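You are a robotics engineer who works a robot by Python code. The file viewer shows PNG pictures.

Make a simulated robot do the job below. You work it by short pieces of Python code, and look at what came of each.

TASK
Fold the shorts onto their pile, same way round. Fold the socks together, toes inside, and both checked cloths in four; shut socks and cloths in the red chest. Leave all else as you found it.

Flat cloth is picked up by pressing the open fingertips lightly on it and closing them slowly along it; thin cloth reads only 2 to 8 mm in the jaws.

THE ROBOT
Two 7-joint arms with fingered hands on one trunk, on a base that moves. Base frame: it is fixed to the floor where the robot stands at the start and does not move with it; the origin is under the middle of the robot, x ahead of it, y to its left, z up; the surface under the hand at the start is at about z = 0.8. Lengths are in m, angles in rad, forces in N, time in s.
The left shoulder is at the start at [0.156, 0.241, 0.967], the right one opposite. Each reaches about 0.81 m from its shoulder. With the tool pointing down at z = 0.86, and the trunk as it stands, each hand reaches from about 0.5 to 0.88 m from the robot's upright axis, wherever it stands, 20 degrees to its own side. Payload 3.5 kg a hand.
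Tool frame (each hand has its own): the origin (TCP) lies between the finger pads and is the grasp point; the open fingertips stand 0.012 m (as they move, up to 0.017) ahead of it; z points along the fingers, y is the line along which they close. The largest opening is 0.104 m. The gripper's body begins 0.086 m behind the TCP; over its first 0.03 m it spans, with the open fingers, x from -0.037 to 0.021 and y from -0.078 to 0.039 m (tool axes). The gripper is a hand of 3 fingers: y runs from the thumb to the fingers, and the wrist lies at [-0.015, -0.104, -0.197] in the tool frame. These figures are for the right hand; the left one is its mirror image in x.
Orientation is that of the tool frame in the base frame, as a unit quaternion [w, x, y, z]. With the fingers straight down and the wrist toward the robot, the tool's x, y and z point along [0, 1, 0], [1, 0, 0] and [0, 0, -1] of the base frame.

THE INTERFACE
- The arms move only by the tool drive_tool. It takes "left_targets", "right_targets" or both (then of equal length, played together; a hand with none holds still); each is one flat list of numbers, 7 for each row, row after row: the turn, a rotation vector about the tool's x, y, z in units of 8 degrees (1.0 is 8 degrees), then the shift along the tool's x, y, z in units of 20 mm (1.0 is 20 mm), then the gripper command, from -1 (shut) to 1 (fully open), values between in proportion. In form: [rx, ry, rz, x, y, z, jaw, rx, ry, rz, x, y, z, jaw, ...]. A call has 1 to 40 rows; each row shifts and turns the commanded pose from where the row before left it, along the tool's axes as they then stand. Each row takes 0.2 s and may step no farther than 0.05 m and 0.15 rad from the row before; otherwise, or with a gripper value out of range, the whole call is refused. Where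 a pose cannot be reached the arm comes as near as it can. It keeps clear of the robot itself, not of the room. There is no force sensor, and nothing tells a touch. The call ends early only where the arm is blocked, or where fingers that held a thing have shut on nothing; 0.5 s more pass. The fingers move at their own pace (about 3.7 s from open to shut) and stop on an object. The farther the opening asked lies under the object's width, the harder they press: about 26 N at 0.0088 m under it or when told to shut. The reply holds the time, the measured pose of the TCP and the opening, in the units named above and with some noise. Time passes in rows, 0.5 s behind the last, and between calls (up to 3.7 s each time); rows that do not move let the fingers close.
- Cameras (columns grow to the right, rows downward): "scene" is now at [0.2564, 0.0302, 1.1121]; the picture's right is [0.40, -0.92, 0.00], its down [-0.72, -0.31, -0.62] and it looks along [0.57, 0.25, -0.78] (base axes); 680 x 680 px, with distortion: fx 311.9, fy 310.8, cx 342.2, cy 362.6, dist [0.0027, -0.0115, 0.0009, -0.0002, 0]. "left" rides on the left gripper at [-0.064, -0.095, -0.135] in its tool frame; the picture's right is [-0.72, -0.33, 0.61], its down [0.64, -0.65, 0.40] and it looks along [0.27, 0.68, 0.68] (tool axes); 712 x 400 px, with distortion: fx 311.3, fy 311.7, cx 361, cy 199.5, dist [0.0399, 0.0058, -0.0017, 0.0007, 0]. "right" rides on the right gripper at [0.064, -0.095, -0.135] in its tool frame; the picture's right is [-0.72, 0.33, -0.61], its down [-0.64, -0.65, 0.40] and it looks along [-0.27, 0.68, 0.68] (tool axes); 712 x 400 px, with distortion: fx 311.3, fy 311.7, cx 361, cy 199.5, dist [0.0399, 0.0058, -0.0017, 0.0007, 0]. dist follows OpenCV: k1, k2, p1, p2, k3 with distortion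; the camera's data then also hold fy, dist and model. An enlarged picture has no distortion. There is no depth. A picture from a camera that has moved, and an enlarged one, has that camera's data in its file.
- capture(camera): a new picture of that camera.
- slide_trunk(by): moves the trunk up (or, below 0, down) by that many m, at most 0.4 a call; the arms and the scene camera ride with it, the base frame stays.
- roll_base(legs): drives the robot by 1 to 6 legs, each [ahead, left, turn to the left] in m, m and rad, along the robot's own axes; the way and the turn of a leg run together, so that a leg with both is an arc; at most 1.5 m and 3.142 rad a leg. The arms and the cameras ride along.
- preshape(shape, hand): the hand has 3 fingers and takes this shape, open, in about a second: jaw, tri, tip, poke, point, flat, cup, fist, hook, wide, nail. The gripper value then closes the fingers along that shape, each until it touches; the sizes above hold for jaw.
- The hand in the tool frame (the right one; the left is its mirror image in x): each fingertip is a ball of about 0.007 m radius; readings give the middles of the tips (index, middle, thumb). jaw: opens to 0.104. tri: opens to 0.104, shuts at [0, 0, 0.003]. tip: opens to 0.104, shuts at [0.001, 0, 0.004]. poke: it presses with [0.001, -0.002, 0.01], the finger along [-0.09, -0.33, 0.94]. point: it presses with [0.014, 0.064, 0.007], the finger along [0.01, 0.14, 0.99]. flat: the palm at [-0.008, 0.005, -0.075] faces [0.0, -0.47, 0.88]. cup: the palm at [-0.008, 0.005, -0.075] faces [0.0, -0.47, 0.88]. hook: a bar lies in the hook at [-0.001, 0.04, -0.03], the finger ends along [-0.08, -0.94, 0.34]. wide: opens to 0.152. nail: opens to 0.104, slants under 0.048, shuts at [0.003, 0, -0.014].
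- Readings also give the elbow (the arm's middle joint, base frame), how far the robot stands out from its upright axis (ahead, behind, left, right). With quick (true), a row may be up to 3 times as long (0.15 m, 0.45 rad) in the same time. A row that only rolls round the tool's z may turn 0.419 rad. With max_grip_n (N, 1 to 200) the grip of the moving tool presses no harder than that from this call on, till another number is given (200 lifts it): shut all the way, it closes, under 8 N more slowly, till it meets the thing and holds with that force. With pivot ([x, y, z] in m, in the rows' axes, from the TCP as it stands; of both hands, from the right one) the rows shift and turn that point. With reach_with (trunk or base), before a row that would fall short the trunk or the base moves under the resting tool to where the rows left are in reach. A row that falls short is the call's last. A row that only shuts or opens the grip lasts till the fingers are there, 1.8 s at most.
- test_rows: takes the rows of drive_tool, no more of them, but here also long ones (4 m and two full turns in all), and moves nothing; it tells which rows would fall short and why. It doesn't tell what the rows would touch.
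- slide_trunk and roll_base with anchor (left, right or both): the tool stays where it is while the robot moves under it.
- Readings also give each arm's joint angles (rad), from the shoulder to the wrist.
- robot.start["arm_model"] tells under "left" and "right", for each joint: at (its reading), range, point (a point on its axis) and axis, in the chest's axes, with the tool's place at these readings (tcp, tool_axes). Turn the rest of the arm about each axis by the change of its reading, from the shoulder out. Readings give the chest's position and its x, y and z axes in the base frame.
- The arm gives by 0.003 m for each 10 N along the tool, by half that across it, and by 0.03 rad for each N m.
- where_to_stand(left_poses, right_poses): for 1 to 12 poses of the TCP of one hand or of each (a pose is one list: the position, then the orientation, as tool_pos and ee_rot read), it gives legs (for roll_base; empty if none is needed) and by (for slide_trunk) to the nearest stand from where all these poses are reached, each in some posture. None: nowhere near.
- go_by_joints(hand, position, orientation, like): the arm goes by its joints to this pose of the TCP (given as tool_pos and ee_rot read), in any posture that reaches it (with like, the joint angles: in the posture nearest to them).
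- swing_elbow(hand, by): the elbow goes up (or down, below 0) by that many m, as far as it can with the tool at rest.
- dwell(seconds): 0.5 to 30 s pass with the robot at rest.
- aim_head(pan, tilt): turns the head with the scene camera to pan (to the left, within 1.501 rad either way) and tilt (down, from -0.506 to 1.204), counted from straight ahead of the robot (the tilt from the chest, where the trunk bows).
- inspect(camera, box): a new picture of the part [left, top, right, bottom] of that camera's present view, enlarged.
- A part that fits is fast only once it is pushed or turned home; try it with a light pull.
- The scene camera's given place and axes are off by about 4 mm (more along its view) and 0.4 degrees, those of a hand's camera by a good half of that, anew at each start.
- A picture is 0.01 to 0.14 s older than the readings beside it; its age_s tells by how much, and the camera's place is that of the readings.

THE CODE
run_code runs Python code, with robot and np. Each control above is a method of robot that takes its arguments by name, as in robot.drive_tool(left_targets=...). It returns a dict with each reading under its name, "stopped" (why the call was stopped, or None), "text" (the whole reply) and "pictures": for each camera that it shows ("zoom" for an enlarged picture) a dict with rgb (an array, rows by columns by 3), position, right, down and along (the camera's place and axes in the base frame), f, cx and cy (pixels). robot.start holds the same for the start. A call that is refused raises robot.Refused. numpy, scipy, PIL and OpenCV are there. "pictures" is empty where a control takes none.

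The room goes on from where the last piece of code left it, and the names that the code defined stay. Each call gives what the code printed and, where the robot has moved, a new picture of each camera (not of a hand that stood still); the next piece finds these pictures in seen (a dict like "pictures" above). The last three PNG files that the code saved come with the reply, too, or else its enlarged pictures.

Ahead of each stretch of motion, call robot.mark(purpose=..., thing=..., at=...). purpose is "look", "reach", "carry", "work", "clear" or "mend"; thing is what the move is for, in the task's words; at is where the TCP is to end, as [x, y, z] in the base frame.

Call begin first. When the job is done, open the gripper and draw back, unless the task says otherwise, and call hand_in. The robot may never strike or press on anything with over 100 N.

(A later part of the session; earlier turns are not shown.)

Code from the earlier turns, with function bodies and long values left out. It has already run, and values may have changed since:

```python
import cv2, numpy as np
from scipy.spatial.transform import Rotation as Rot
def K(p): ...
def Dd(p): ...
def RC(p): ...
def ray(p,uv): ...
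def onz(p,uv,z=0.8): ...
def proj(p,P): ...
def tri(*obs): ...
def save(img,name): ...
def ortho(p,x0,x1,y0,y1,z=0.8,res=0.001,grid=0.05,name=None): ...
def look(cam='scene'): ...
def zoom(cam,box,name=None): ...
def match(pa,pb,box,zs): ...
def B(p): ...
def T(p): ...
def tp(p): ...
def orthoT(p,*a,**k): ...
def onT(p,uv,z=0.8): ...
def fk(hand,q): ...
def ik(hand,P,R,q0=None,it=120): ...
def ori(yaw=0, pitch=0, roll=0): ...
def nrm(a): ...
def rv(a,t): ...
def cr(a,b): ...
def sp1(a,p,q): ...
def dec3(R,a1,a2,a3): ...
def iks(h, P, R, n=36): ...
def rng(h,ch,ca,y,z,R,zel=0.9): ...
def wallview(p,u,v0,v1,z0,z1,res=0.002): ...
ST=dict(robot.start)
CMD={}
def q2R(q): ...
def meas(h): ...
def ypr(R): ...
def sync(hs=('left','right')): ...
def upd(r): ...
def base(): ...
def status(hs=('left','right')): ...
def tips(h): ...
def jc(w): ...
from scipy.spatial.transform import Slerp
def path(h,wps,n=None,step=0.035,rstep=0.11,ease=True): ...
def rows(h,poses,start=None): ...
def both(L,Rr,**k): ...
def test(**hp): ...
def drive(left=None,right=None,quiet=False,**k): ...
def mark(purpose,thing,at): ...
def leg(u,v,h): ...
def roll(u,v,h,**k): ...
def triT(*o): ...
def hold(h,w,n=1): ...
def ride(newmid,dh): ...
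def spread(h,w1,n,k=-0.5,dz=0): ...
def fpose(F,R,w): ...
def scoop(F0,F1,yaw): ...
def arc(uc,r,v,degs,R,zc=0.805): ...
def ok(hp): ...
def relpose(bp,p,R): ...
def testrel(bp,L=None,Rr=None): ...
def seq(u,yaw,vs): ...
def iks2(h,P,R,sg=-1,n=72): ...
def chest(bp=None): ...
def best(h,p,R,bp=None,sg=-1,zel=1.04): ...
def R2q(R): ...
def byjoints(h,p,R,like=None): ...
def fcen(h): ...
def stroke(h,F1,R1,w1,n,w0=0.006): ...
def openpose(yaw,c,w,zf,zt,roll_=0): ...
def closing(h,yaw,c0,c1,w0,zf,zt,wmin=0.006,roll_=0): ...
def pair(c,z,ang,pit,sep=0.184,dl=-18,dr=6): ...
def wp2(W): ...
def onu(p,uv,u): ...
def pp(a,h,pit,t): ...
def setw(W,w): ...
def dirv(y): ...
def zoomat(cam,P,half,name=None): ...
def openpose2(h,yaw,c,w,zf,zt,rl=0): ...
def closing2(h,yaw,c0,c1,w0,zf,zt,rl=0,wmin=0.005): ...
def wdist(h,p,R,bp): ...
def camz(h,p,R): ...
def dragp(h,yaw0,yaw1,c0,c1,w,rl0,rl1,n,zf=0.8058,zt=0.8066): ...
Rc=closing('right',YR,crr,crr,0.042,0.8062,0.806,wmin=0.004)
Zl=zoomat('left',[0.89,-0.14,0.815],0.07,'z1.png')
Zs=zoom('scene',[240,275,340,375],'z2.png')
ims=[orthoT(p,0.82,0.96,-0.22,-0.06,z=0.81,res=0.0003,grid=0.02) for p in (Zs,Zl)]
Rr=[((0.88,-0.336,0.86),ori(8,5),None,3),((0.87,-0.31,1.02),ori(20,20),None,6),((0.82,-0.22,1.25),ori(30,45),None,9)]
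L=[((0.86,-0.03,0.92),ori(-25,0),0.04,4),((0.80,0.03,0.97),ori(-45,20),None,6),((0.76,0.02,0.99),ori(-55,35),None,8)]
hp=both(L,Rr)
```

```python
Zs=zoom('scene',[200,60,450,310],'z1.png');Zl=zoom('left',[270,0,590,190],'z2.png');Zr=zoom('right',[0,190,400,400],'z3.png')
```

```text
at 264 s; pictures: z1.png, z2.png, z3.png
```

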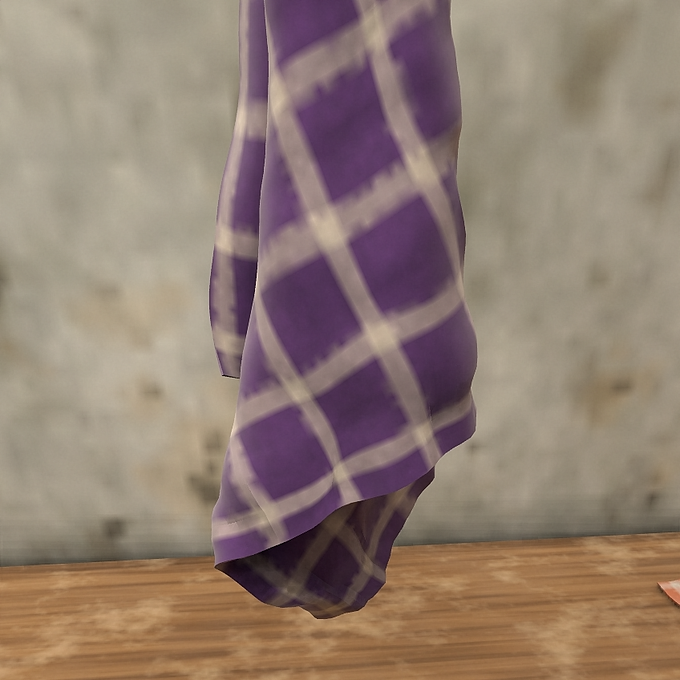

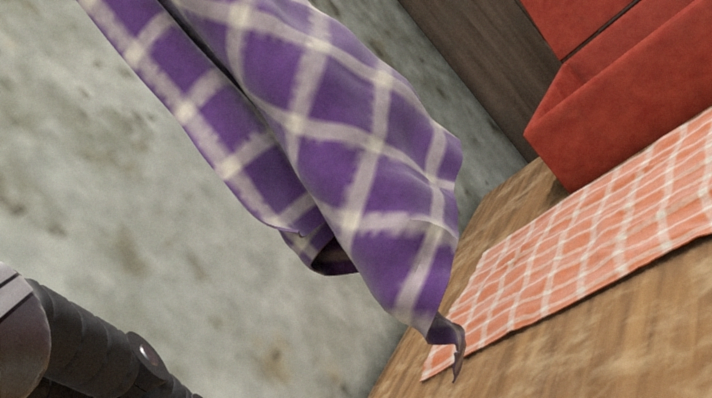

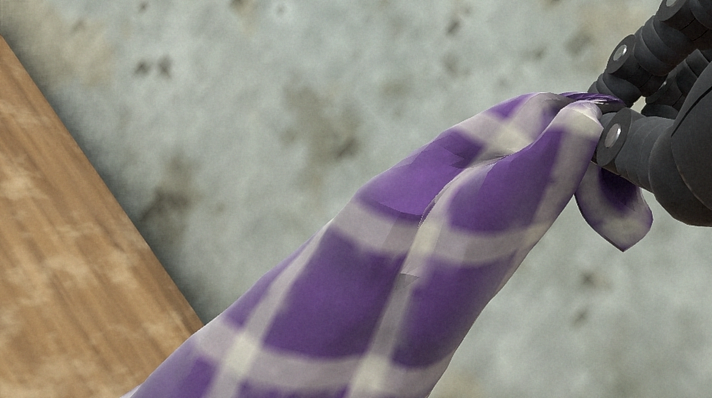

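```python
for a,b in(((222,376),(304,235)),((228,345),(290,212)),((222,240),(228,168)),((243,112),(183,110)),((216,566),(423,335)),((325,618),(454,382)),((474,430),(460,145))):
    print(a,triT((Zs,a),(Zl,b)))
print(T(Zl['position']),T(Zs['position']))
```

```text
(222, 376) (array([ 0.8019, -0.1497,  1.028 ]), array([3.4, 3.4]))
(228, 345) (array([ 0.8017, -0.1535,  1.0394]), array([2.9, 2.9]))
(222, 240) (array([ 0.8118, -0.1553,  1.0726]), array([1.9, 1.9]))
(243, 112) (array([ 0.8176, -0.1673,  1.1078]), array([2.4, 2.4]))
(216, 566) (array([ 0.7819, -0.1378,  0.9601]), array([1.9, 1.9]))
(325, 618) (array([ 0.8177, -0.1852,  0.9119]), array([1.8, 1.8]))
(474, 430) (array([ 0.7653, -0.2448,  1.0092]), array([9.5, 9.5]))
[0.6186 0.1107 1.0439] [ 0.4374 -0.1693  1.1259]
at 264 s; pictures: none, as the robot has not moved
```

```python
sync(('right',));CMD['right']=(CMD['right'][0],CMD['right'][1],0)
mark('reach','checked cloths',[0.745,-0.06,1.03])
Rr=[((0.755,-0.23,1.235),ori(80,45),None,10)]
L=[((0.745,-0.06,1.03),ori(-10,0,-65),0.035,10)]
hp=both(L,Rr)
if ok(hp): r=drive(**hp)
```

```text
left p [ 0.7454 -0.0592  1.0287] ypr [-10.1   0.2 -65.2] w 0.0363 cmd-meas mm [-0.4 -0.8  1.3] elbow [0.4911 0.3439 1.039 ] q [2.637, 1.234, -1.901, 2.049, 2.135, -0.529, 1.059]
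right p [ 0.7556 -0.2303  1.2343] ypr [80.6 45.4 -0.3] w 0.0023 cmd-meas mm [-0.6  0.3  0.7] elbow [ 0.5521 -0.4942  1.092 ] q [2.33, 0.298, -0.824, 0.85, 2.264, -1.314, -0.595]
base [ 0.1706 -0.138  -7.1715] chest [ 0.3062 -0.1529  0.9751] t 267.1 stopped None
at 267 s; pictures: scene, right, left
```

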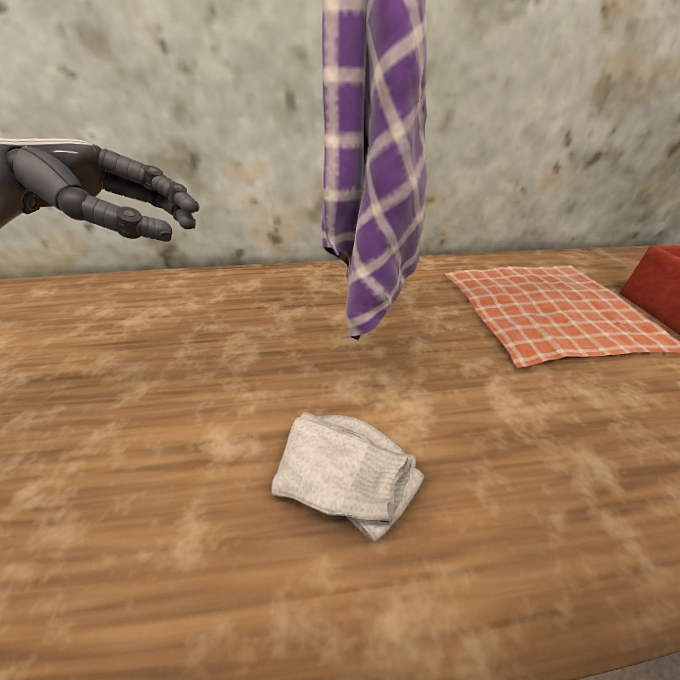

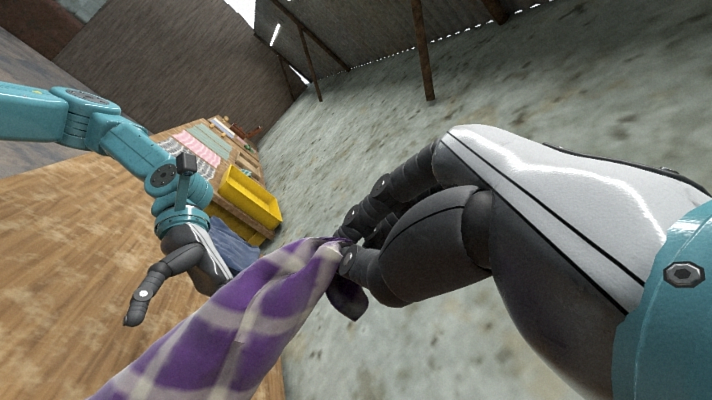

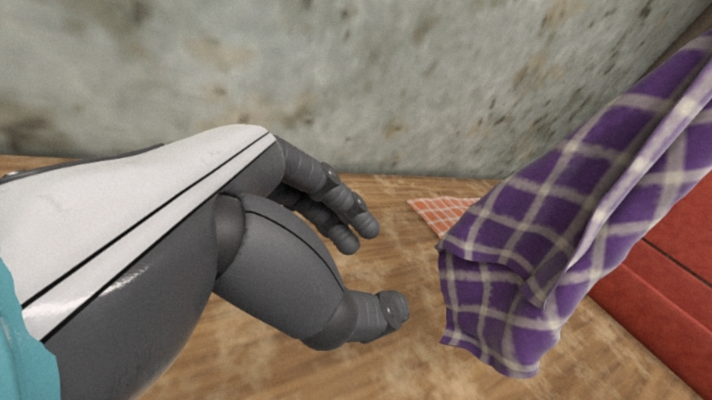

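```python
Zs=zoom('scene',[260,120,460,350],'z1.png');Zl=zoom('left',[400,150,712,390],'z2.png')
Zs=zoom('scene',[260,120,460,350],'z1.png');print(T(Zl['position']))
```

```text
[0.6689 0.0528 1.1421]
at 268 s; pictures: z2.png, z1.png
```

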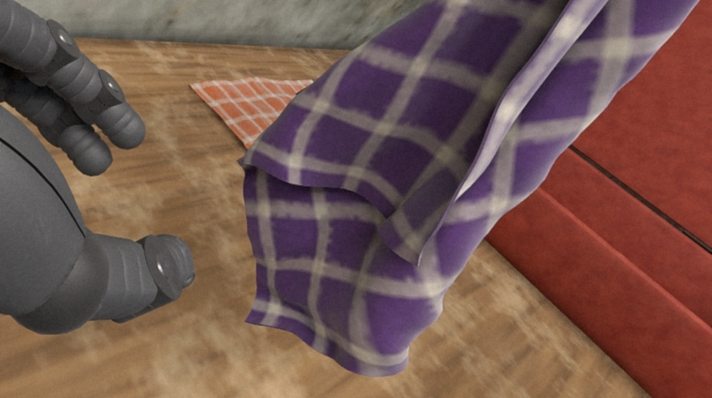

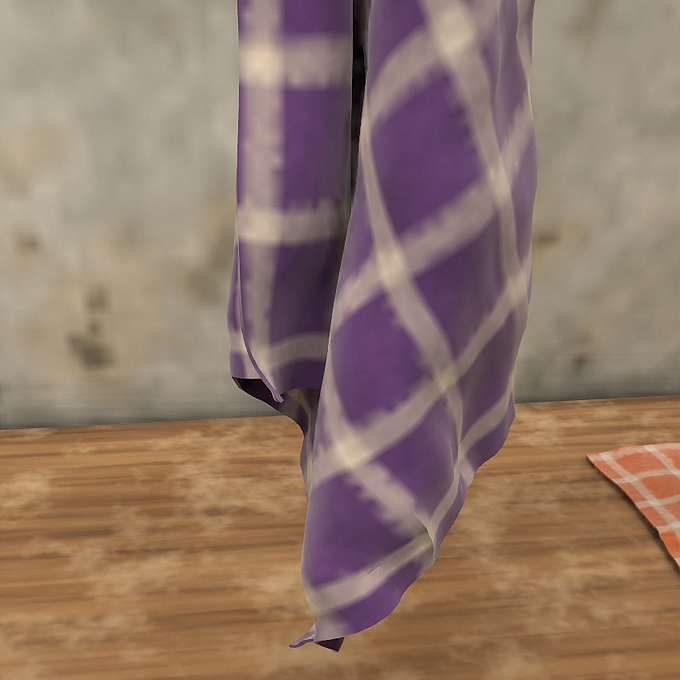

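```python
for a,b in(((280,402),(418,265)),((250,352),(448,210)),((238,222),(500,110)),((240,57),(556,22)),((232,378),(240,162)),((290,645),(247,321))):
    print(a,triT((Zs,a),(Zl,b)))
def onv(p,uv,ax,val):
    d=T(ray(p,uv));o=T(p['position']);return o+d*((val-o[ax])/d[:,ax])[:,None]
print(onv(Zl,[(378,232),(388,218),(355,192),(300,184),(245,165)],2,1.012))
print(onv(Zs,[(322,385),(330,345),(350,220)],0,0.745))
```

```text
(280, 402) (array([ 0.6879, -0.1981,  1.0126]), array([0.9, 0.9]))
(250, 352) (array([ 0.6935, -0.1931,  1.0339]), array([7.9, 7.9]))
(238, 222) (array([ 0.7067, -0.1921,  1.0713]), array([15.5, 15.5]))
(240, 57) (array([ 0.7169, -0.1929,  1.1066]), array([16.2, 16.2]))
(232, 378) (array([ 0.7811, -0.1901,  0.9805]), array([2., 2.]))
(290, 645) (array([ 0.7216, -0.2057,  0.8979]), array([0.3, 0.3]))
[[ 0.707  -0.191   1.012 ]
 [ 0.7112 -0.2082  1.012 ]
 [ 0.7286 -0.202   1.012 ]
 [ 0.7399 -0.1672  1.012 ]
 [ 0.7557 -0.1417  1.012 ]]
[[ 0.745  -0.2198  0.9934]
 [ 0.745  -0.2222  1.0071]
 [ 0.745  -0.2272  1.0451]]
at 268 s; pictures: none, as the robot has not moved
```

```python
import inspect as _i
status()
ps=look('scene'); pl=look('left'); pr=look('right')
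save(ps['rgb'],'s.png'); save(pl['rgb'],'l.png'); save(pr['rgb'],'r.png')
```

```text
left p [ 0.7454 -0.0592  1.0287] ypr [-10.1   0.2 -65.2] w 0.0363 cmd-meas mm [-0.4 -0.8  1.3] elbow [0.4911 0.3439 1.039 ] q [2.637, 1.234, -1.901, 2.049, 2.135, -0.529, 1.059]
right p [ 0.7556 -0.2303  1.2343] ypr [80.6 45.4 -0.3] w 0.0023 cmd-meas mm [-0.6  0.3  0.7] elbow [ 0.5521 -0.4942  1.092 ] q [2.33, 0.298, -0.824, 0.85, 2.264, -1.314, -0.595]
base [ 0.1706 -0.138  -7.1715] chest [ 0.3062 -0.1529  0.9751] t 267.1 stopped None
at 268 s; pictures: s.png, l.png, r.png
```

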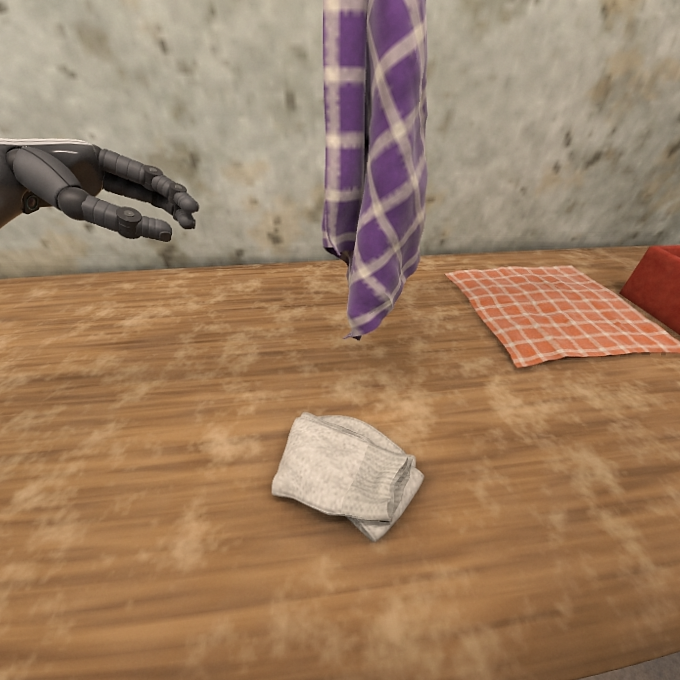

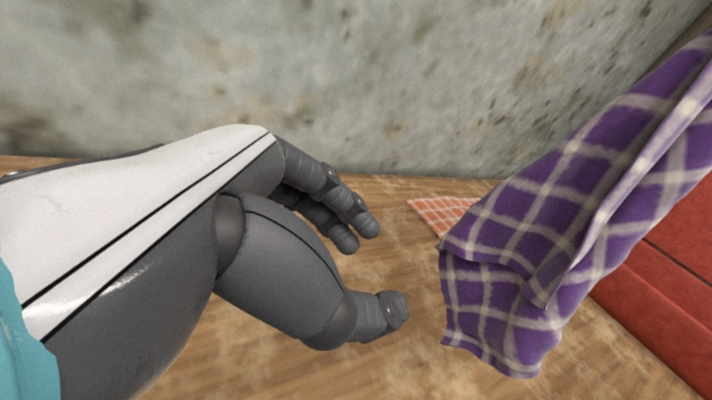

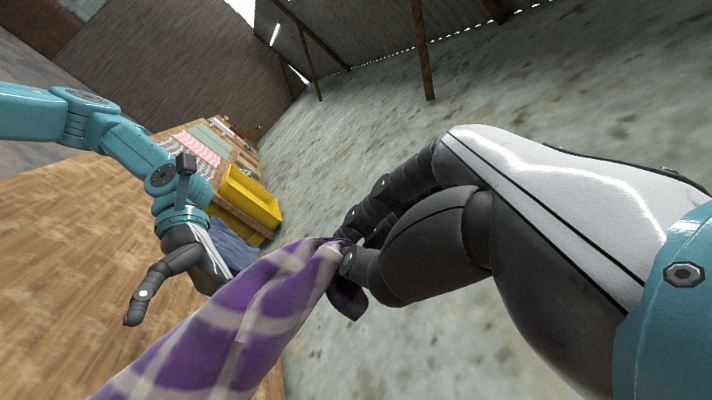

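```python
zs=zoomat('scene',[0.70,-0.2,1.03],0.09,'zs.png'); zl=zoomat('left',[0.70,-0.2,1.03],0.07,'zl.png')
print(tips('left'))
for P in [(0.688,-0.198,1.013),(0.70,-0.207,1.035),(0.694,-0.193,1.034),(0.707,-0.192,1.07)]:
    print(P,proj(zs,B(P)),proj(zl,B(P)))
```

```text
[[ 0.7688 -0.07    1.0323]
 [ 0.7704 -0.062   1.0175]
 [ 0.7203 -0.0581  1.0271]]
(0.688, -0.198, 1.013) [340.5659 430.8224] [358.4    268.1899]
(0.7, -0.207, 1.035) [370.8689 320.7834] [390.5672 183.4746]
(0.694, -0.193, 1.034) [316.3032 336.4316] [386.0326 210.9566]
(0.707, -0.192, 1.07) [302.512  151.1531] [441.3658  88.7793]
at 268 s; pictures: zs.png, zl.png
```

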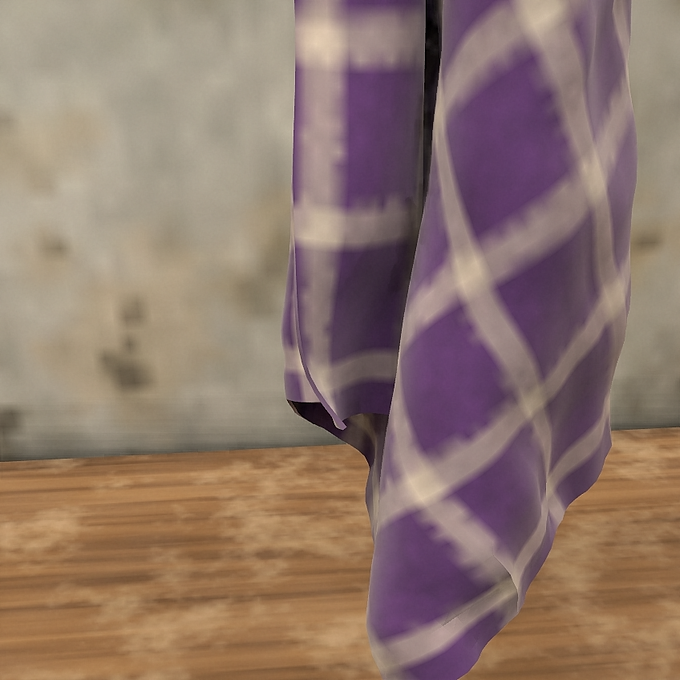

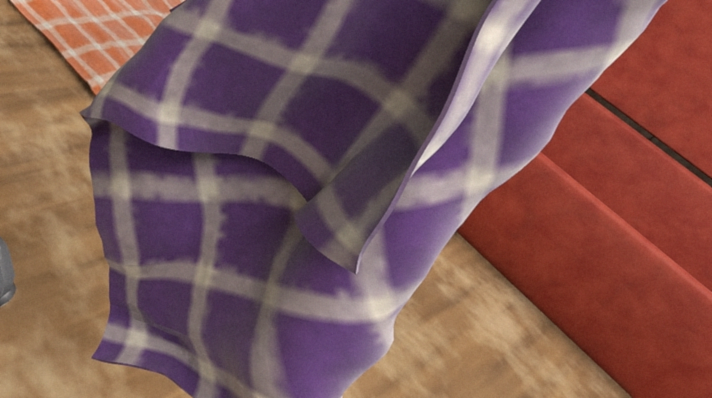

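```python
mark('reach','purple checked cloth',[0.703,-0.205,1.035])
hp=dict(left=path('left',[([0.708,-0.172,1.038],ori(-10,0,-65),0.035)]))
print(ok(hp))
drive(**hp)
zs=zoomat('scene',[0.70,-0.19,1.03],0.09,'zs.png'); zl=zoomat('left',[0.70,-0.2,1.03],0.06,'zl.png')
print(tips('left'))
```

```text
True
left p [ 0.7082 -0.1722  1.0367] ypr [-10.1   0.3 -65.2] w 0.0363 cmd-meas mm [-0.2  0.2  1.3] elbow [0.5398 0.2911 1.087 ] q [2.648, 0.946, -1.852, 2.18, 1.461, -0.431, 1.93]
base [ 0.1706 -0.138  -7.1715] chest [ 0.3065 -0.153   0.9746] t 269.6 stopped None
[[ 0.7316 -0.1829  1.0403]
 [ 0.7332 -0.1749  1.0255]
 [ 0.683  -0.171   1.0351]]
at 270 s; pictures: scene, left, zs.png, zl.png
```

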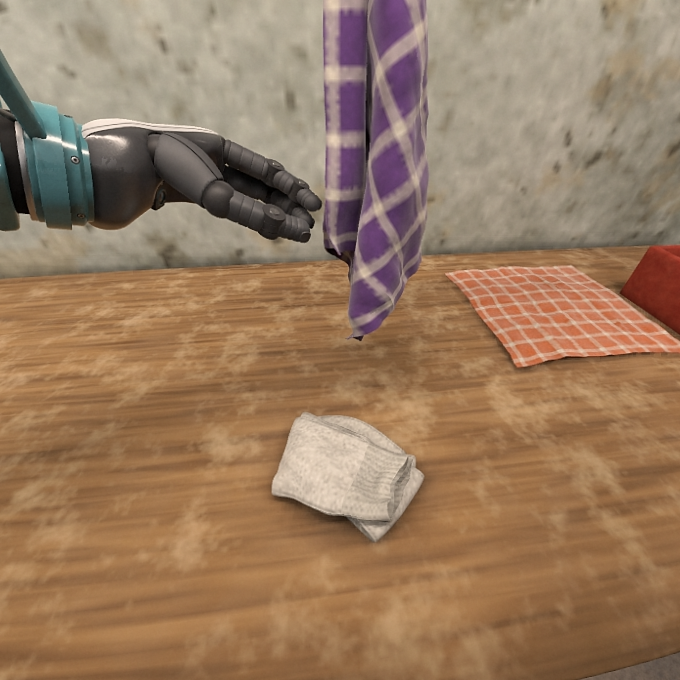

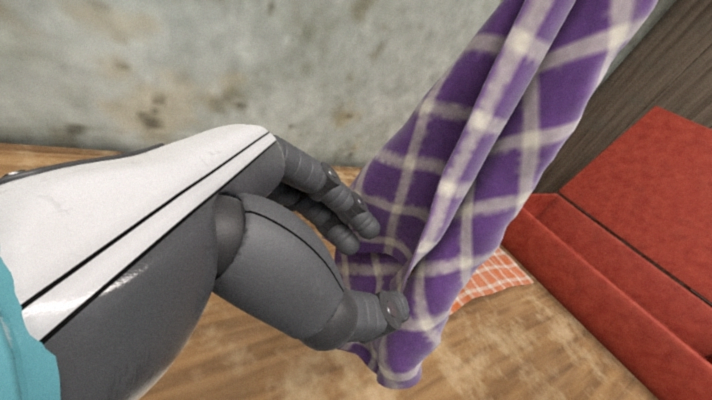

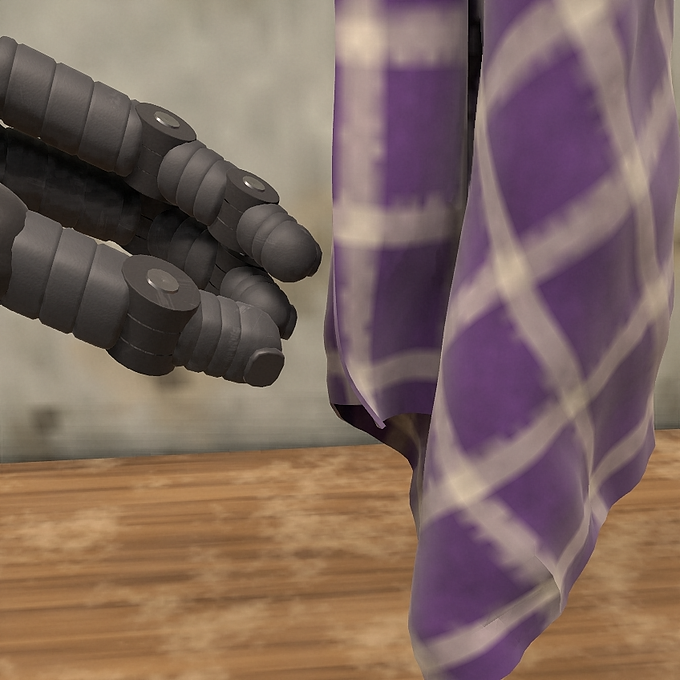

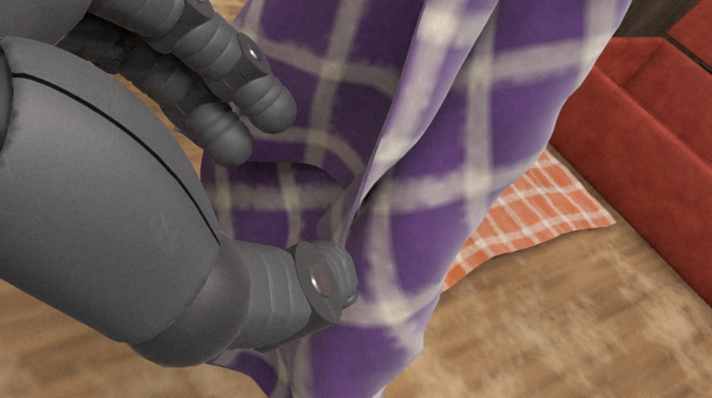

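```python
es=np.array([(383,428),(366,407),(352,385),(343,358),(338,330),(334,285),(333,240),(334,120),(335,0)],float)
el=np.array([(345,250),(353,222),(362,198),(374,163),(385,130),(405,65),(425,0)],float)
def dens(e,n=60):
    s=np.r_[0,np.cumsum(np.linalg.norm(np.diff(e,axis=0),axis=1))];t=np.linspace(0,s[-1],n);return np.c_[np.interp(t,s,e[:,0]),np.interp(t,s,e[:,1])]
D=dens(es,200)
for q in el:
    r=[triT((zl,q),(zs,d)) for d in D];i=int(np.argmin([x[1].sum() for x in r]));print(q,D[i].round(),r[i])
```

```text
[345. 250.] [360. 398.] (array([ 0.6917, -0.1938,  1.0196]), array([0., 0.]))
[353. 222.] [341. 345.] (array([ 0.6929, -0.1894,  1.0323]), array([0., 0.]))
[362. 198.] [336. 307.] (array([ 0.6947, -0.1887,  1.0403]), array([0.1, 0.1]))
[374. 163.] [333. 257.] (array([ 0.6979, -0.1888,  1.0505]), array([0.1, 0.1]))
[385. 130.] [333. 210.] (array([ 0.7012, -0.1893,  1.0593]), array([0.1, 0.1]))
[405.  65.] [334. 119.] (array([ 0.7079, -0.1906,  1.0756]), array([0.1, 0.1]))
[425.   0.] [335.  29.] (array([ 0.7144, -0.1919,  1.0911]), array([0.1, 0.1]))
at 270 s; pictures: none, as the robot has not moved
```

```python
drive(left=path('left',[([0.702,-0.203,1.036],ori(-10,0,-65),0.033)]))
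zl=zoomat('left',[0.70,-0.2,1.03],0.06,'zl0.png')
drive(left=hold('left',0,2))
zs=zoomat('scene',[0.70,-0.19,1.03],0.09,'zs.png'); zl=zoomat('left',[0.70,-0.2,1.03],0.06,'zl.png')
```

```text
left p [ 0.7016 -0.2028  1.0352] ypr [-10.1   0.2 -65.3] w 0.0306 cmd-meas mm [ 0.4 -0.2  0.8] elbow [0.5572 0.2678 1.095 ] q [2.613, 0.85, -1.808, 2.178, 1.278, -0.463, 2.147]
base [ 0.1706 -0.138  -7.1715] chest [ 0.3064 -0.1528  0.9747] t 270.6 stopped None
left p [ 0.7016 -0.2027  1.0354] ypr [-10.1   0.3 -65.3] w 0.0 cmd-meas mm [ 0.4 -0.3  0.6] elbow [0.5574 0.2687 1.095 ] q [2.613, 0.852, -1.808, 2.178, 1.279, -0.463, 2.145]
base [ 0.1706 -0.138  -7.1715] chest [ 0.3064 -0.1529  0.9747] t 272.6 stopped None
at 273 s; pictures: scene, left, zl0.png, zs.png, zl.png
```

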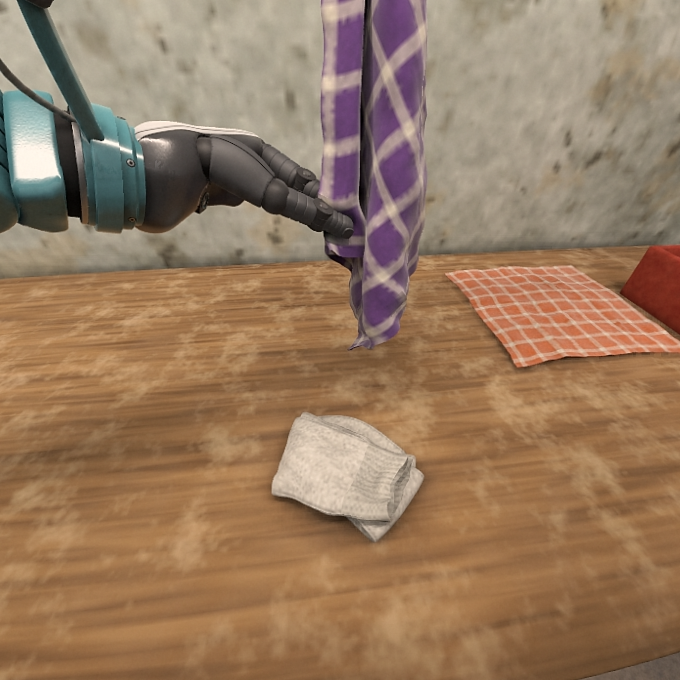

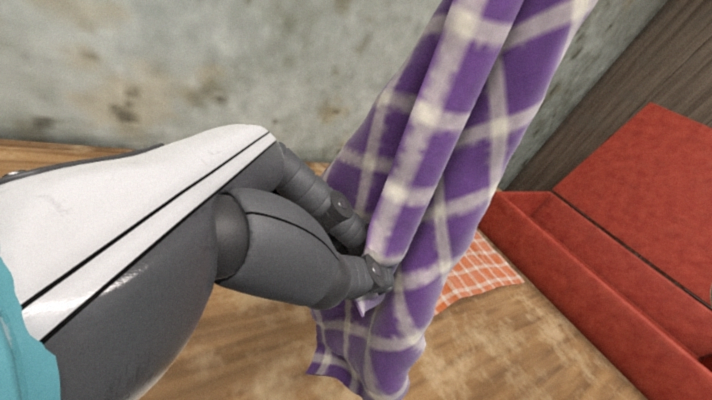

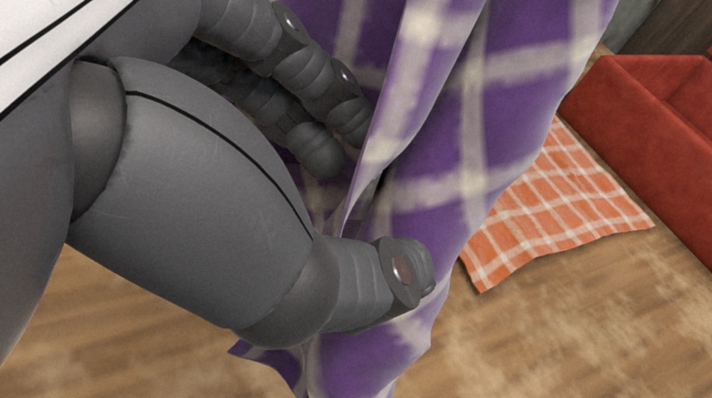

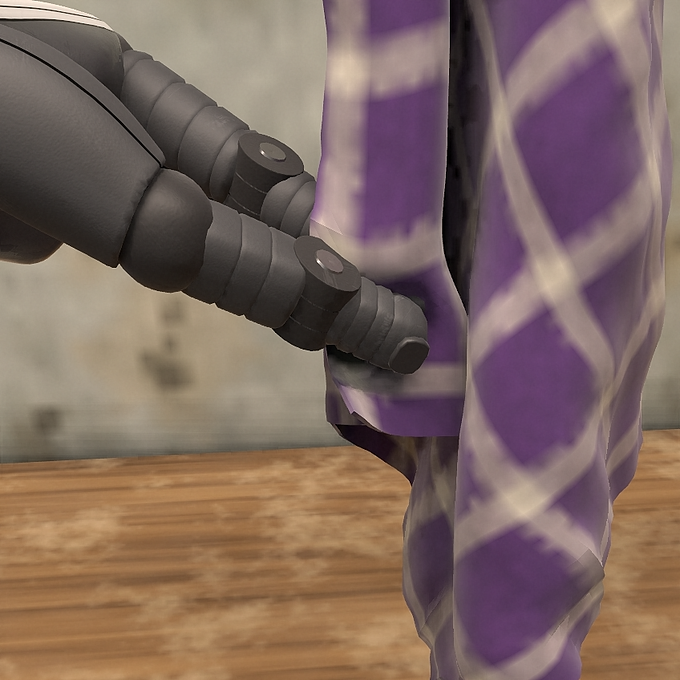

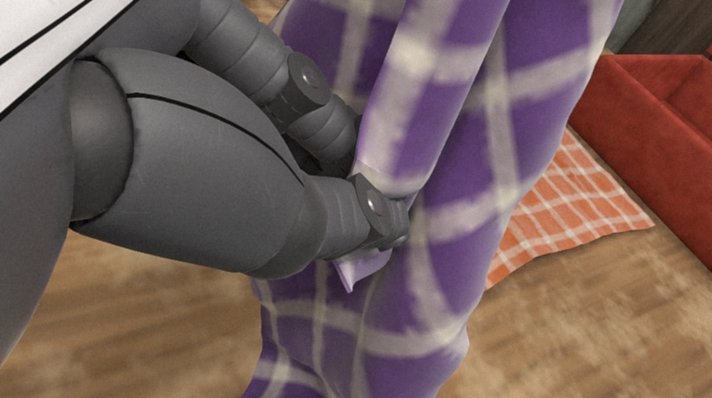

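```python
pl0,Rl0,_=CMD['left'];pr0,Rr0,_=CMD['right']
m0=(pl0+pr0)/2;d0=pl0-pr0;m1=np.array([0.75,-0.2,1.125]);d1=np.array([0,0.207,0])
Rl1=ori(-15,40,-5);Rr1=ori(20,40,0)
n=22;L=[];Rr=[]
sl=Slerp([0,1],Rot.from_matrix([Rl0,Rl1]));sr=Slerp([0,1],Rot.from_matrix([Rr0,Rr1]))
for i in range(1,n+1):
    s=i/n;s=s*s*(3-2*s);d=d0/np.linalg.norm(d0)*np.sin((1-s)*1.44)+d1/np.linalg.norm(d1)*np.sin(s*1.44);d=d/np.linalg.norm(d)*(np.linalg.norm(d0)+(0.207-np.linalg.norm(d0))*s-0.01*np.sin(np.pi*s))
    m=m0+(m1-m0)*s;L.append((m+d/2,sl(s).as_matrix(),0));Rr.append((m-d/2,sr(s).as_matrix(),0))
hp=dict(left=L,right=Rr);print(ok(hp))
print(best('left',L[-1][0],Rl1),best('right',Rr[-1][0],Rr1))
```

```text
True
(array([ 2.7229,  0.7918, -1.4814,  2.1363,  1.1023, -1.3133,  1.355 ]), array([0.5433, 0.2561, 1.1293]), np.float64(0.24416415214258524)) (array([ 2.6898,  0.8455, -1.5528,  2.0127,  1.2196, -0.9384,  1.0275]), array([ 0.4334, -0.6192,  1.1151]), np.float64(0.27728446063266077))
at 273 s; pictures: scene
```

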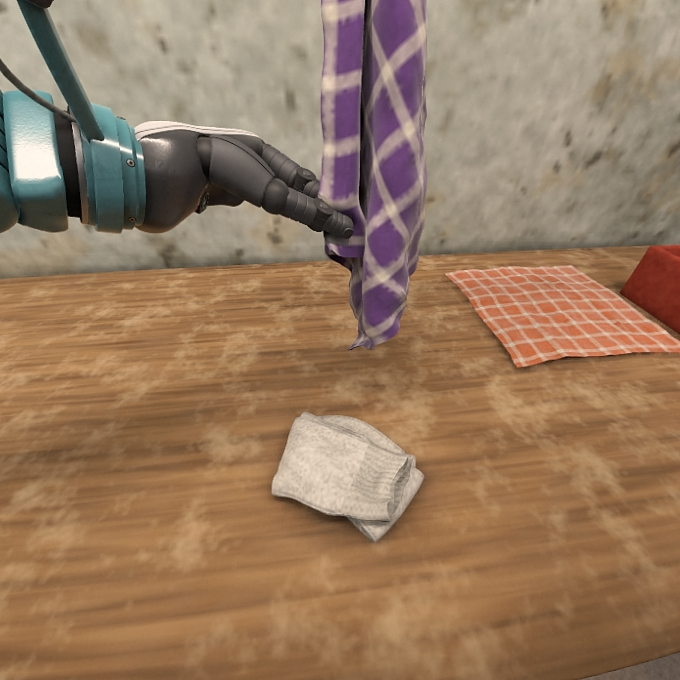

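```python
mark('work','purple checked cloth',m1)
drive(**hp)
zs=zoomat('scene',[0.75,-0.2,1.0],0.2,'zs.png')
```

```text
left p [ 0.7501 -0.0958  1.1232] ypr [-14.9  40.3  -5.3] w 0.0 cmd-meas mm [-0.1 -0.7  1.8] elbow [0.5561 0.2537 1.116 ] q [2.625, 0.789, -1.379, 2.149, 1.065, -1.37, 1.33]
right p [ 0.7514 -0.3033  1.1246] ypr [20.3 40.1  0. ] w 0.0023 cmd-meas mm [-1.4 -0.2  0.4] elbow [ 0.4599 -0.6192  1.086 ] q [2.478, 0.827, -1.304, 2.012, 1.168, -1.066, 0.962]
base [ 0.1706 -0.138  -7.1715] chest [ 0.3061 -0.1528  0.9754] t 278.1 stopped None
at 279 s; pictures: scene, right, left, zs.png
```

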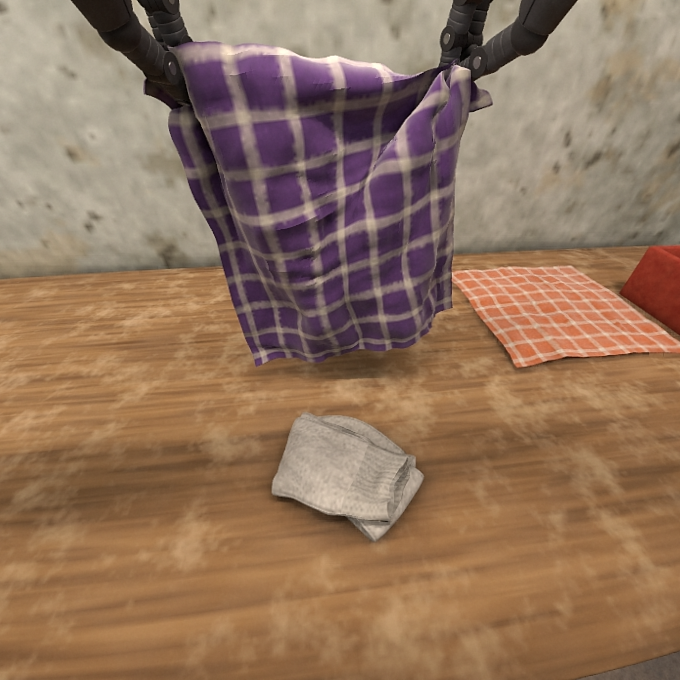

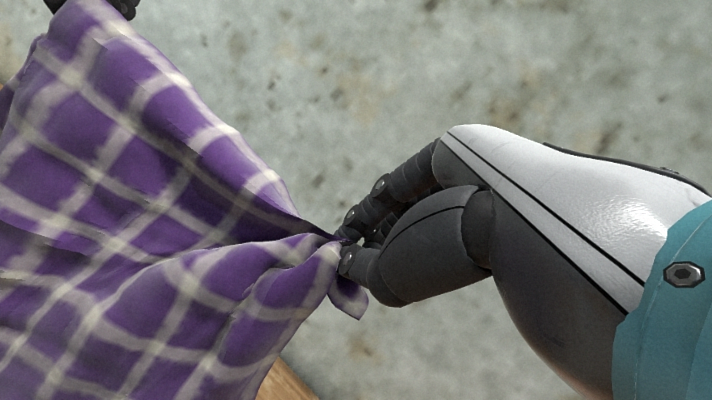

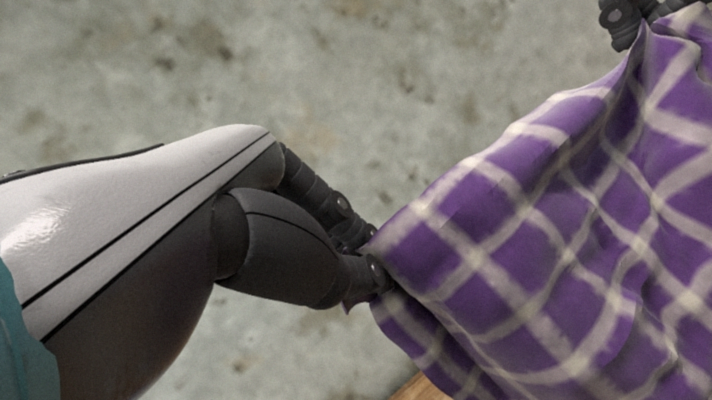

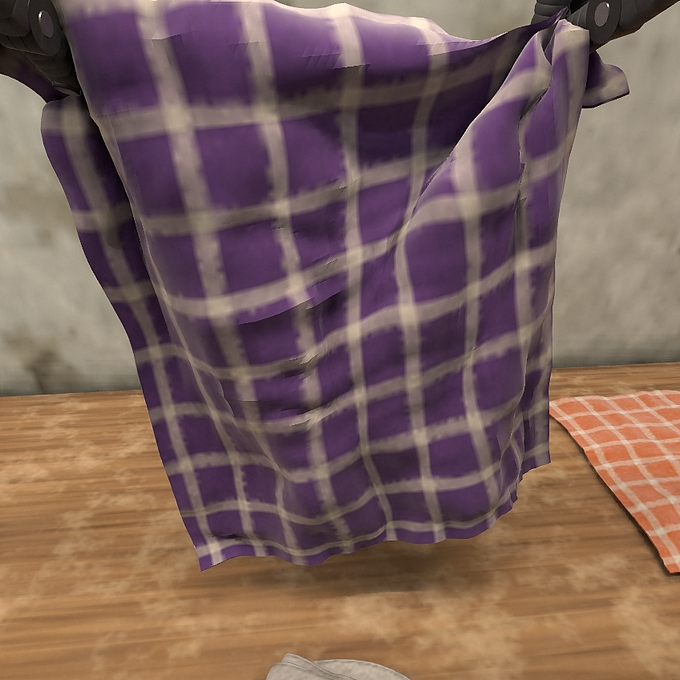

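```python
pts=np.array([(201,571),(240,556),(300,565),(385,541),(470,538),(512,500),(550,463)],float)
for u in (0.73,0.75,0.78): print(u,onv(zs,pts,0,u).round(3).tolist())
ps=look('scene');print(T(ps['position']))
a=zoom('scene',[130,20,290,180],'a.png');b=zoom('scene',[370,20,530,180],'b.png')
```

```text
0.73 [[0.73, -0.098, 0.857], [0.73, -0.126, 0.868], [0.73, -0.166, 0.855], [0.73, -0.226, 0.871], [0.73, -0.287, 0.867], [0.73, -0.312, 0.898], [0.73, -0.332, 0.926]]
0.75 [[0.75, -0.093, 0.839], [0.75, -0.123, 0.85], [0.75, -0.166, 0.836], [0.75, -0.23, 0.853], [0.75, -0.296, 0.849], [0.75, -0.322, 0.883], [0.75, -0.343, 0.912]]
0.78 [[0.78, -0.085, 0.811], [0.78, -0.119, 0.824], [0.78, -0.165, 0.809], [0.78, -0.236, 0.827], [0.78, -0.308, 0.823], [0.78, -0.337, 0.859], [0.78, -0.36, 0.892]]
[ 0.4379 -0.1693  1.125 ]
at 279 s; pictures: a.png, b.png
```

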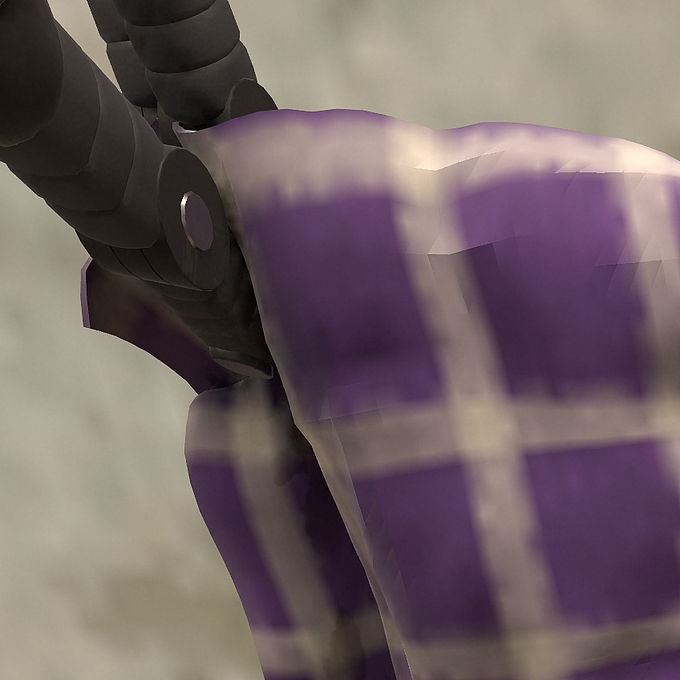

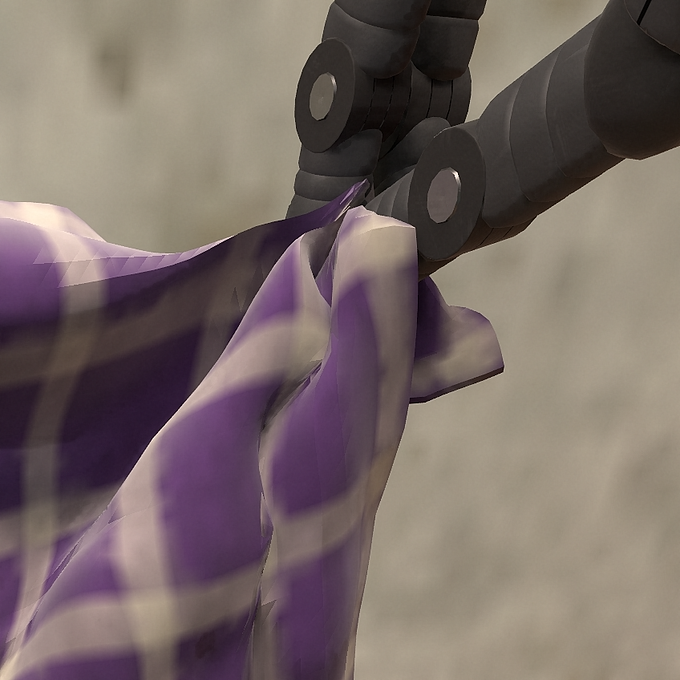

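```python
a=zoom('scene',[160,0,500,340],'a.png');b=zoom('left',[330,0,712,215],'b.png');c=zoom('right',[0,0,480,270],'c.png')
```

```text
at 279 s; pictures: a.png, b.png, c.png
```

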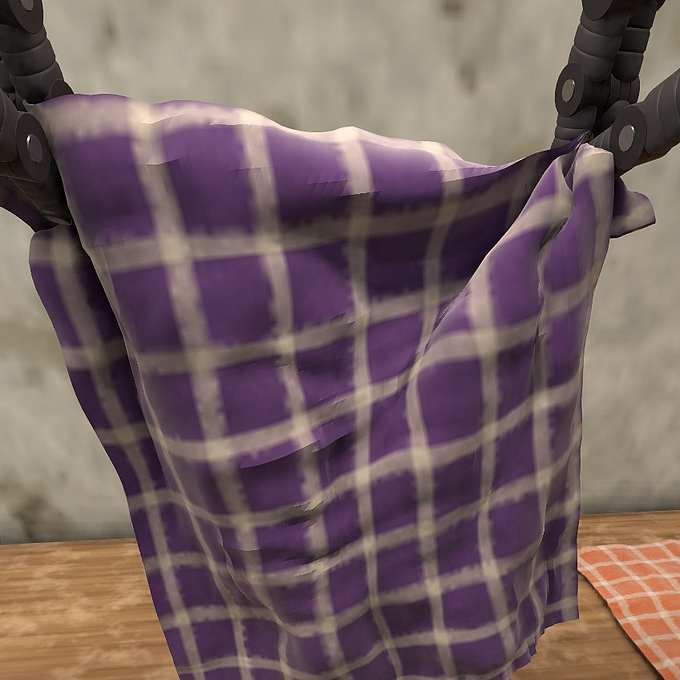

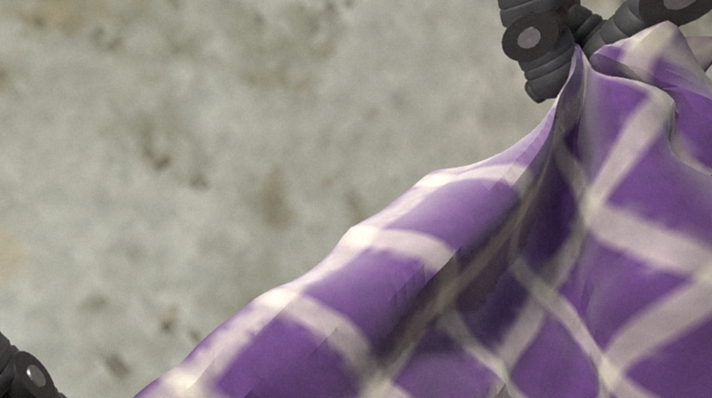

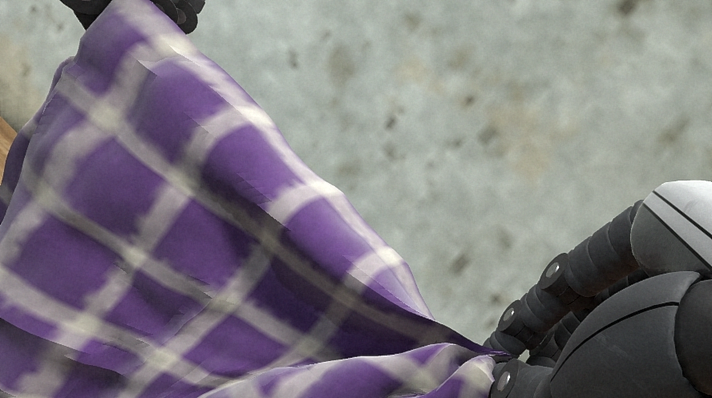

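```python
def LR(u,z,pit=40,vc=-0.2,sep=0.207,du=0,yl=-15,yr=20):
    return ([u+du/2,vc+sep/2,z],ori(yl,pit,0),None),([u-du/2,vc-sep/2,z],ori(yr,pit,0),None)
W=[LR(0.748,1.085),LR(0.80,1.05),LR(0.89,0.99),LR(0.975,0.93)]
hp=both([w[0] for w in W],[w[1] for w in W],step=0.022)
print(len(hp['left']),ok(hp))
mark('work','purple checked cloth',[0.975,-0.2,0.93])
drive(**hp)
zs=zoomat('scene',[0.85,-0.2,0.83],0.22,'zs.png')
orthoT(zs,0.68,1.0,-0.42,0.02,z=0.802,name='o.png')
```

```text
18 True
left p [ 0.9754 -0.0961  0.9291] ypr [-15.   40.1  -0.2] w 0.0 cmd-meas mm [-0.4 -0.4  0.9] elbow [0.6267 0.2073 1.0091] q [2.126, 0.639, -1.667, 1.618, 0.431, -0.853, 1.377]
right p [ 0.9763 -0.3009  0.9298] ypr [20.1 40.2  0.2] w 0.0023 cmd-meas mm [-1.3 -2.6  0.2] elbow [ 0.5566 -0.5433  0.99  ] q [2.03, 0.49, -1.539, 1.309, 0.775, -0.457, 0.867]
base [ 0.1706 -0.138  -7.1715] chest [ 0.3056 -0.1529  0.9763] t 283.1 stopped None
at 283 s; pictures: scene, right, left, zs.png, o.png
```

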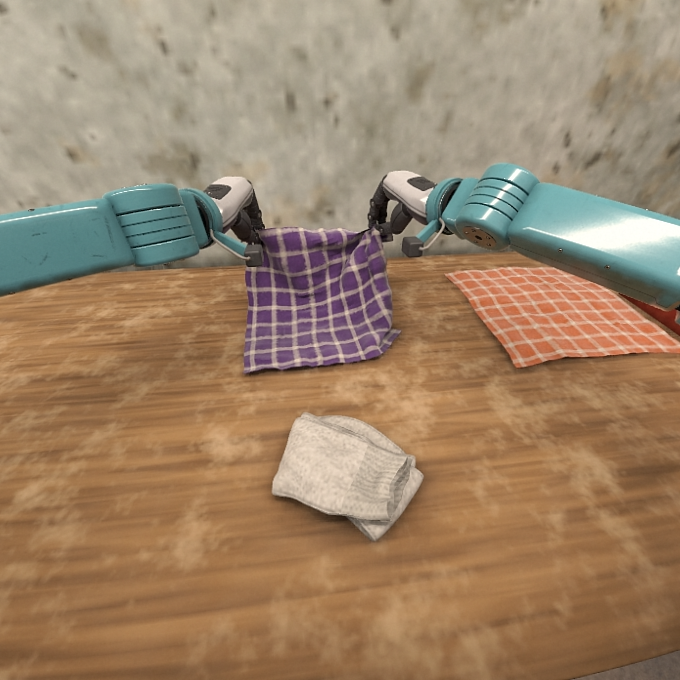

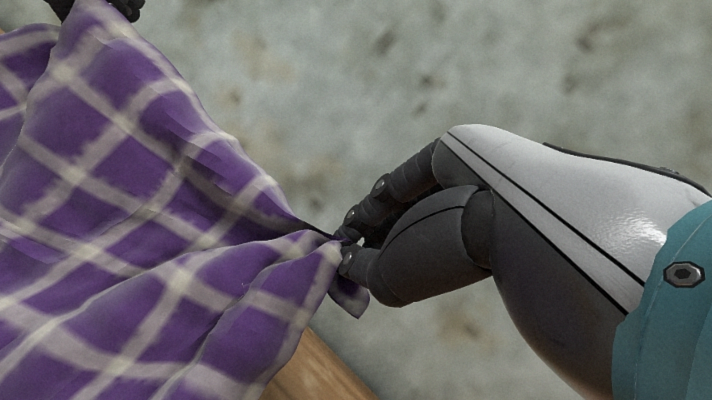

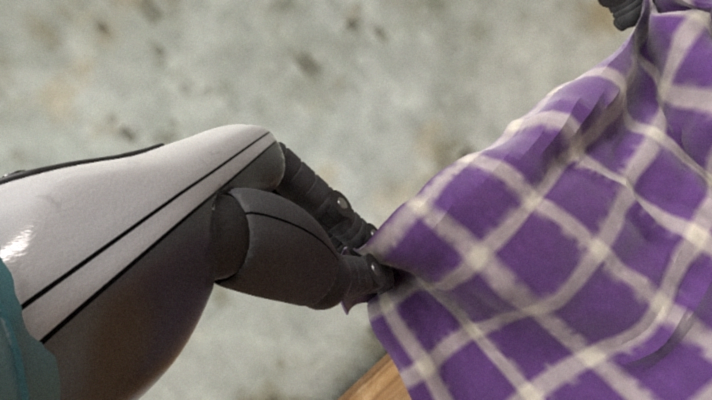

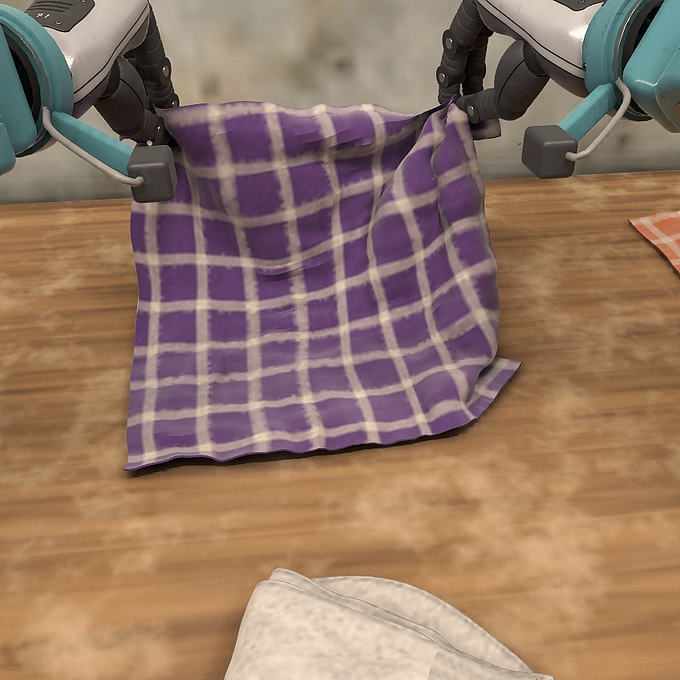

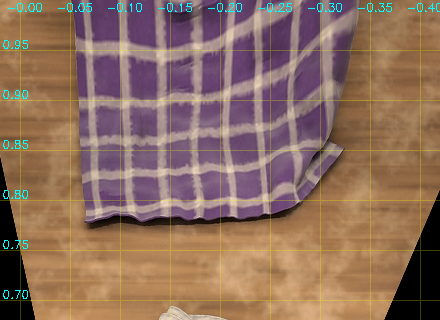

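```python
a=zoomat('scene',[0.88,-0.29,0.85],0.11,'a.png');b=zoomat('scene',[0.82,-0.29,0.81],0.05,'b.png')
```

```text
at 283 s; pictures: a.png, b.png
```

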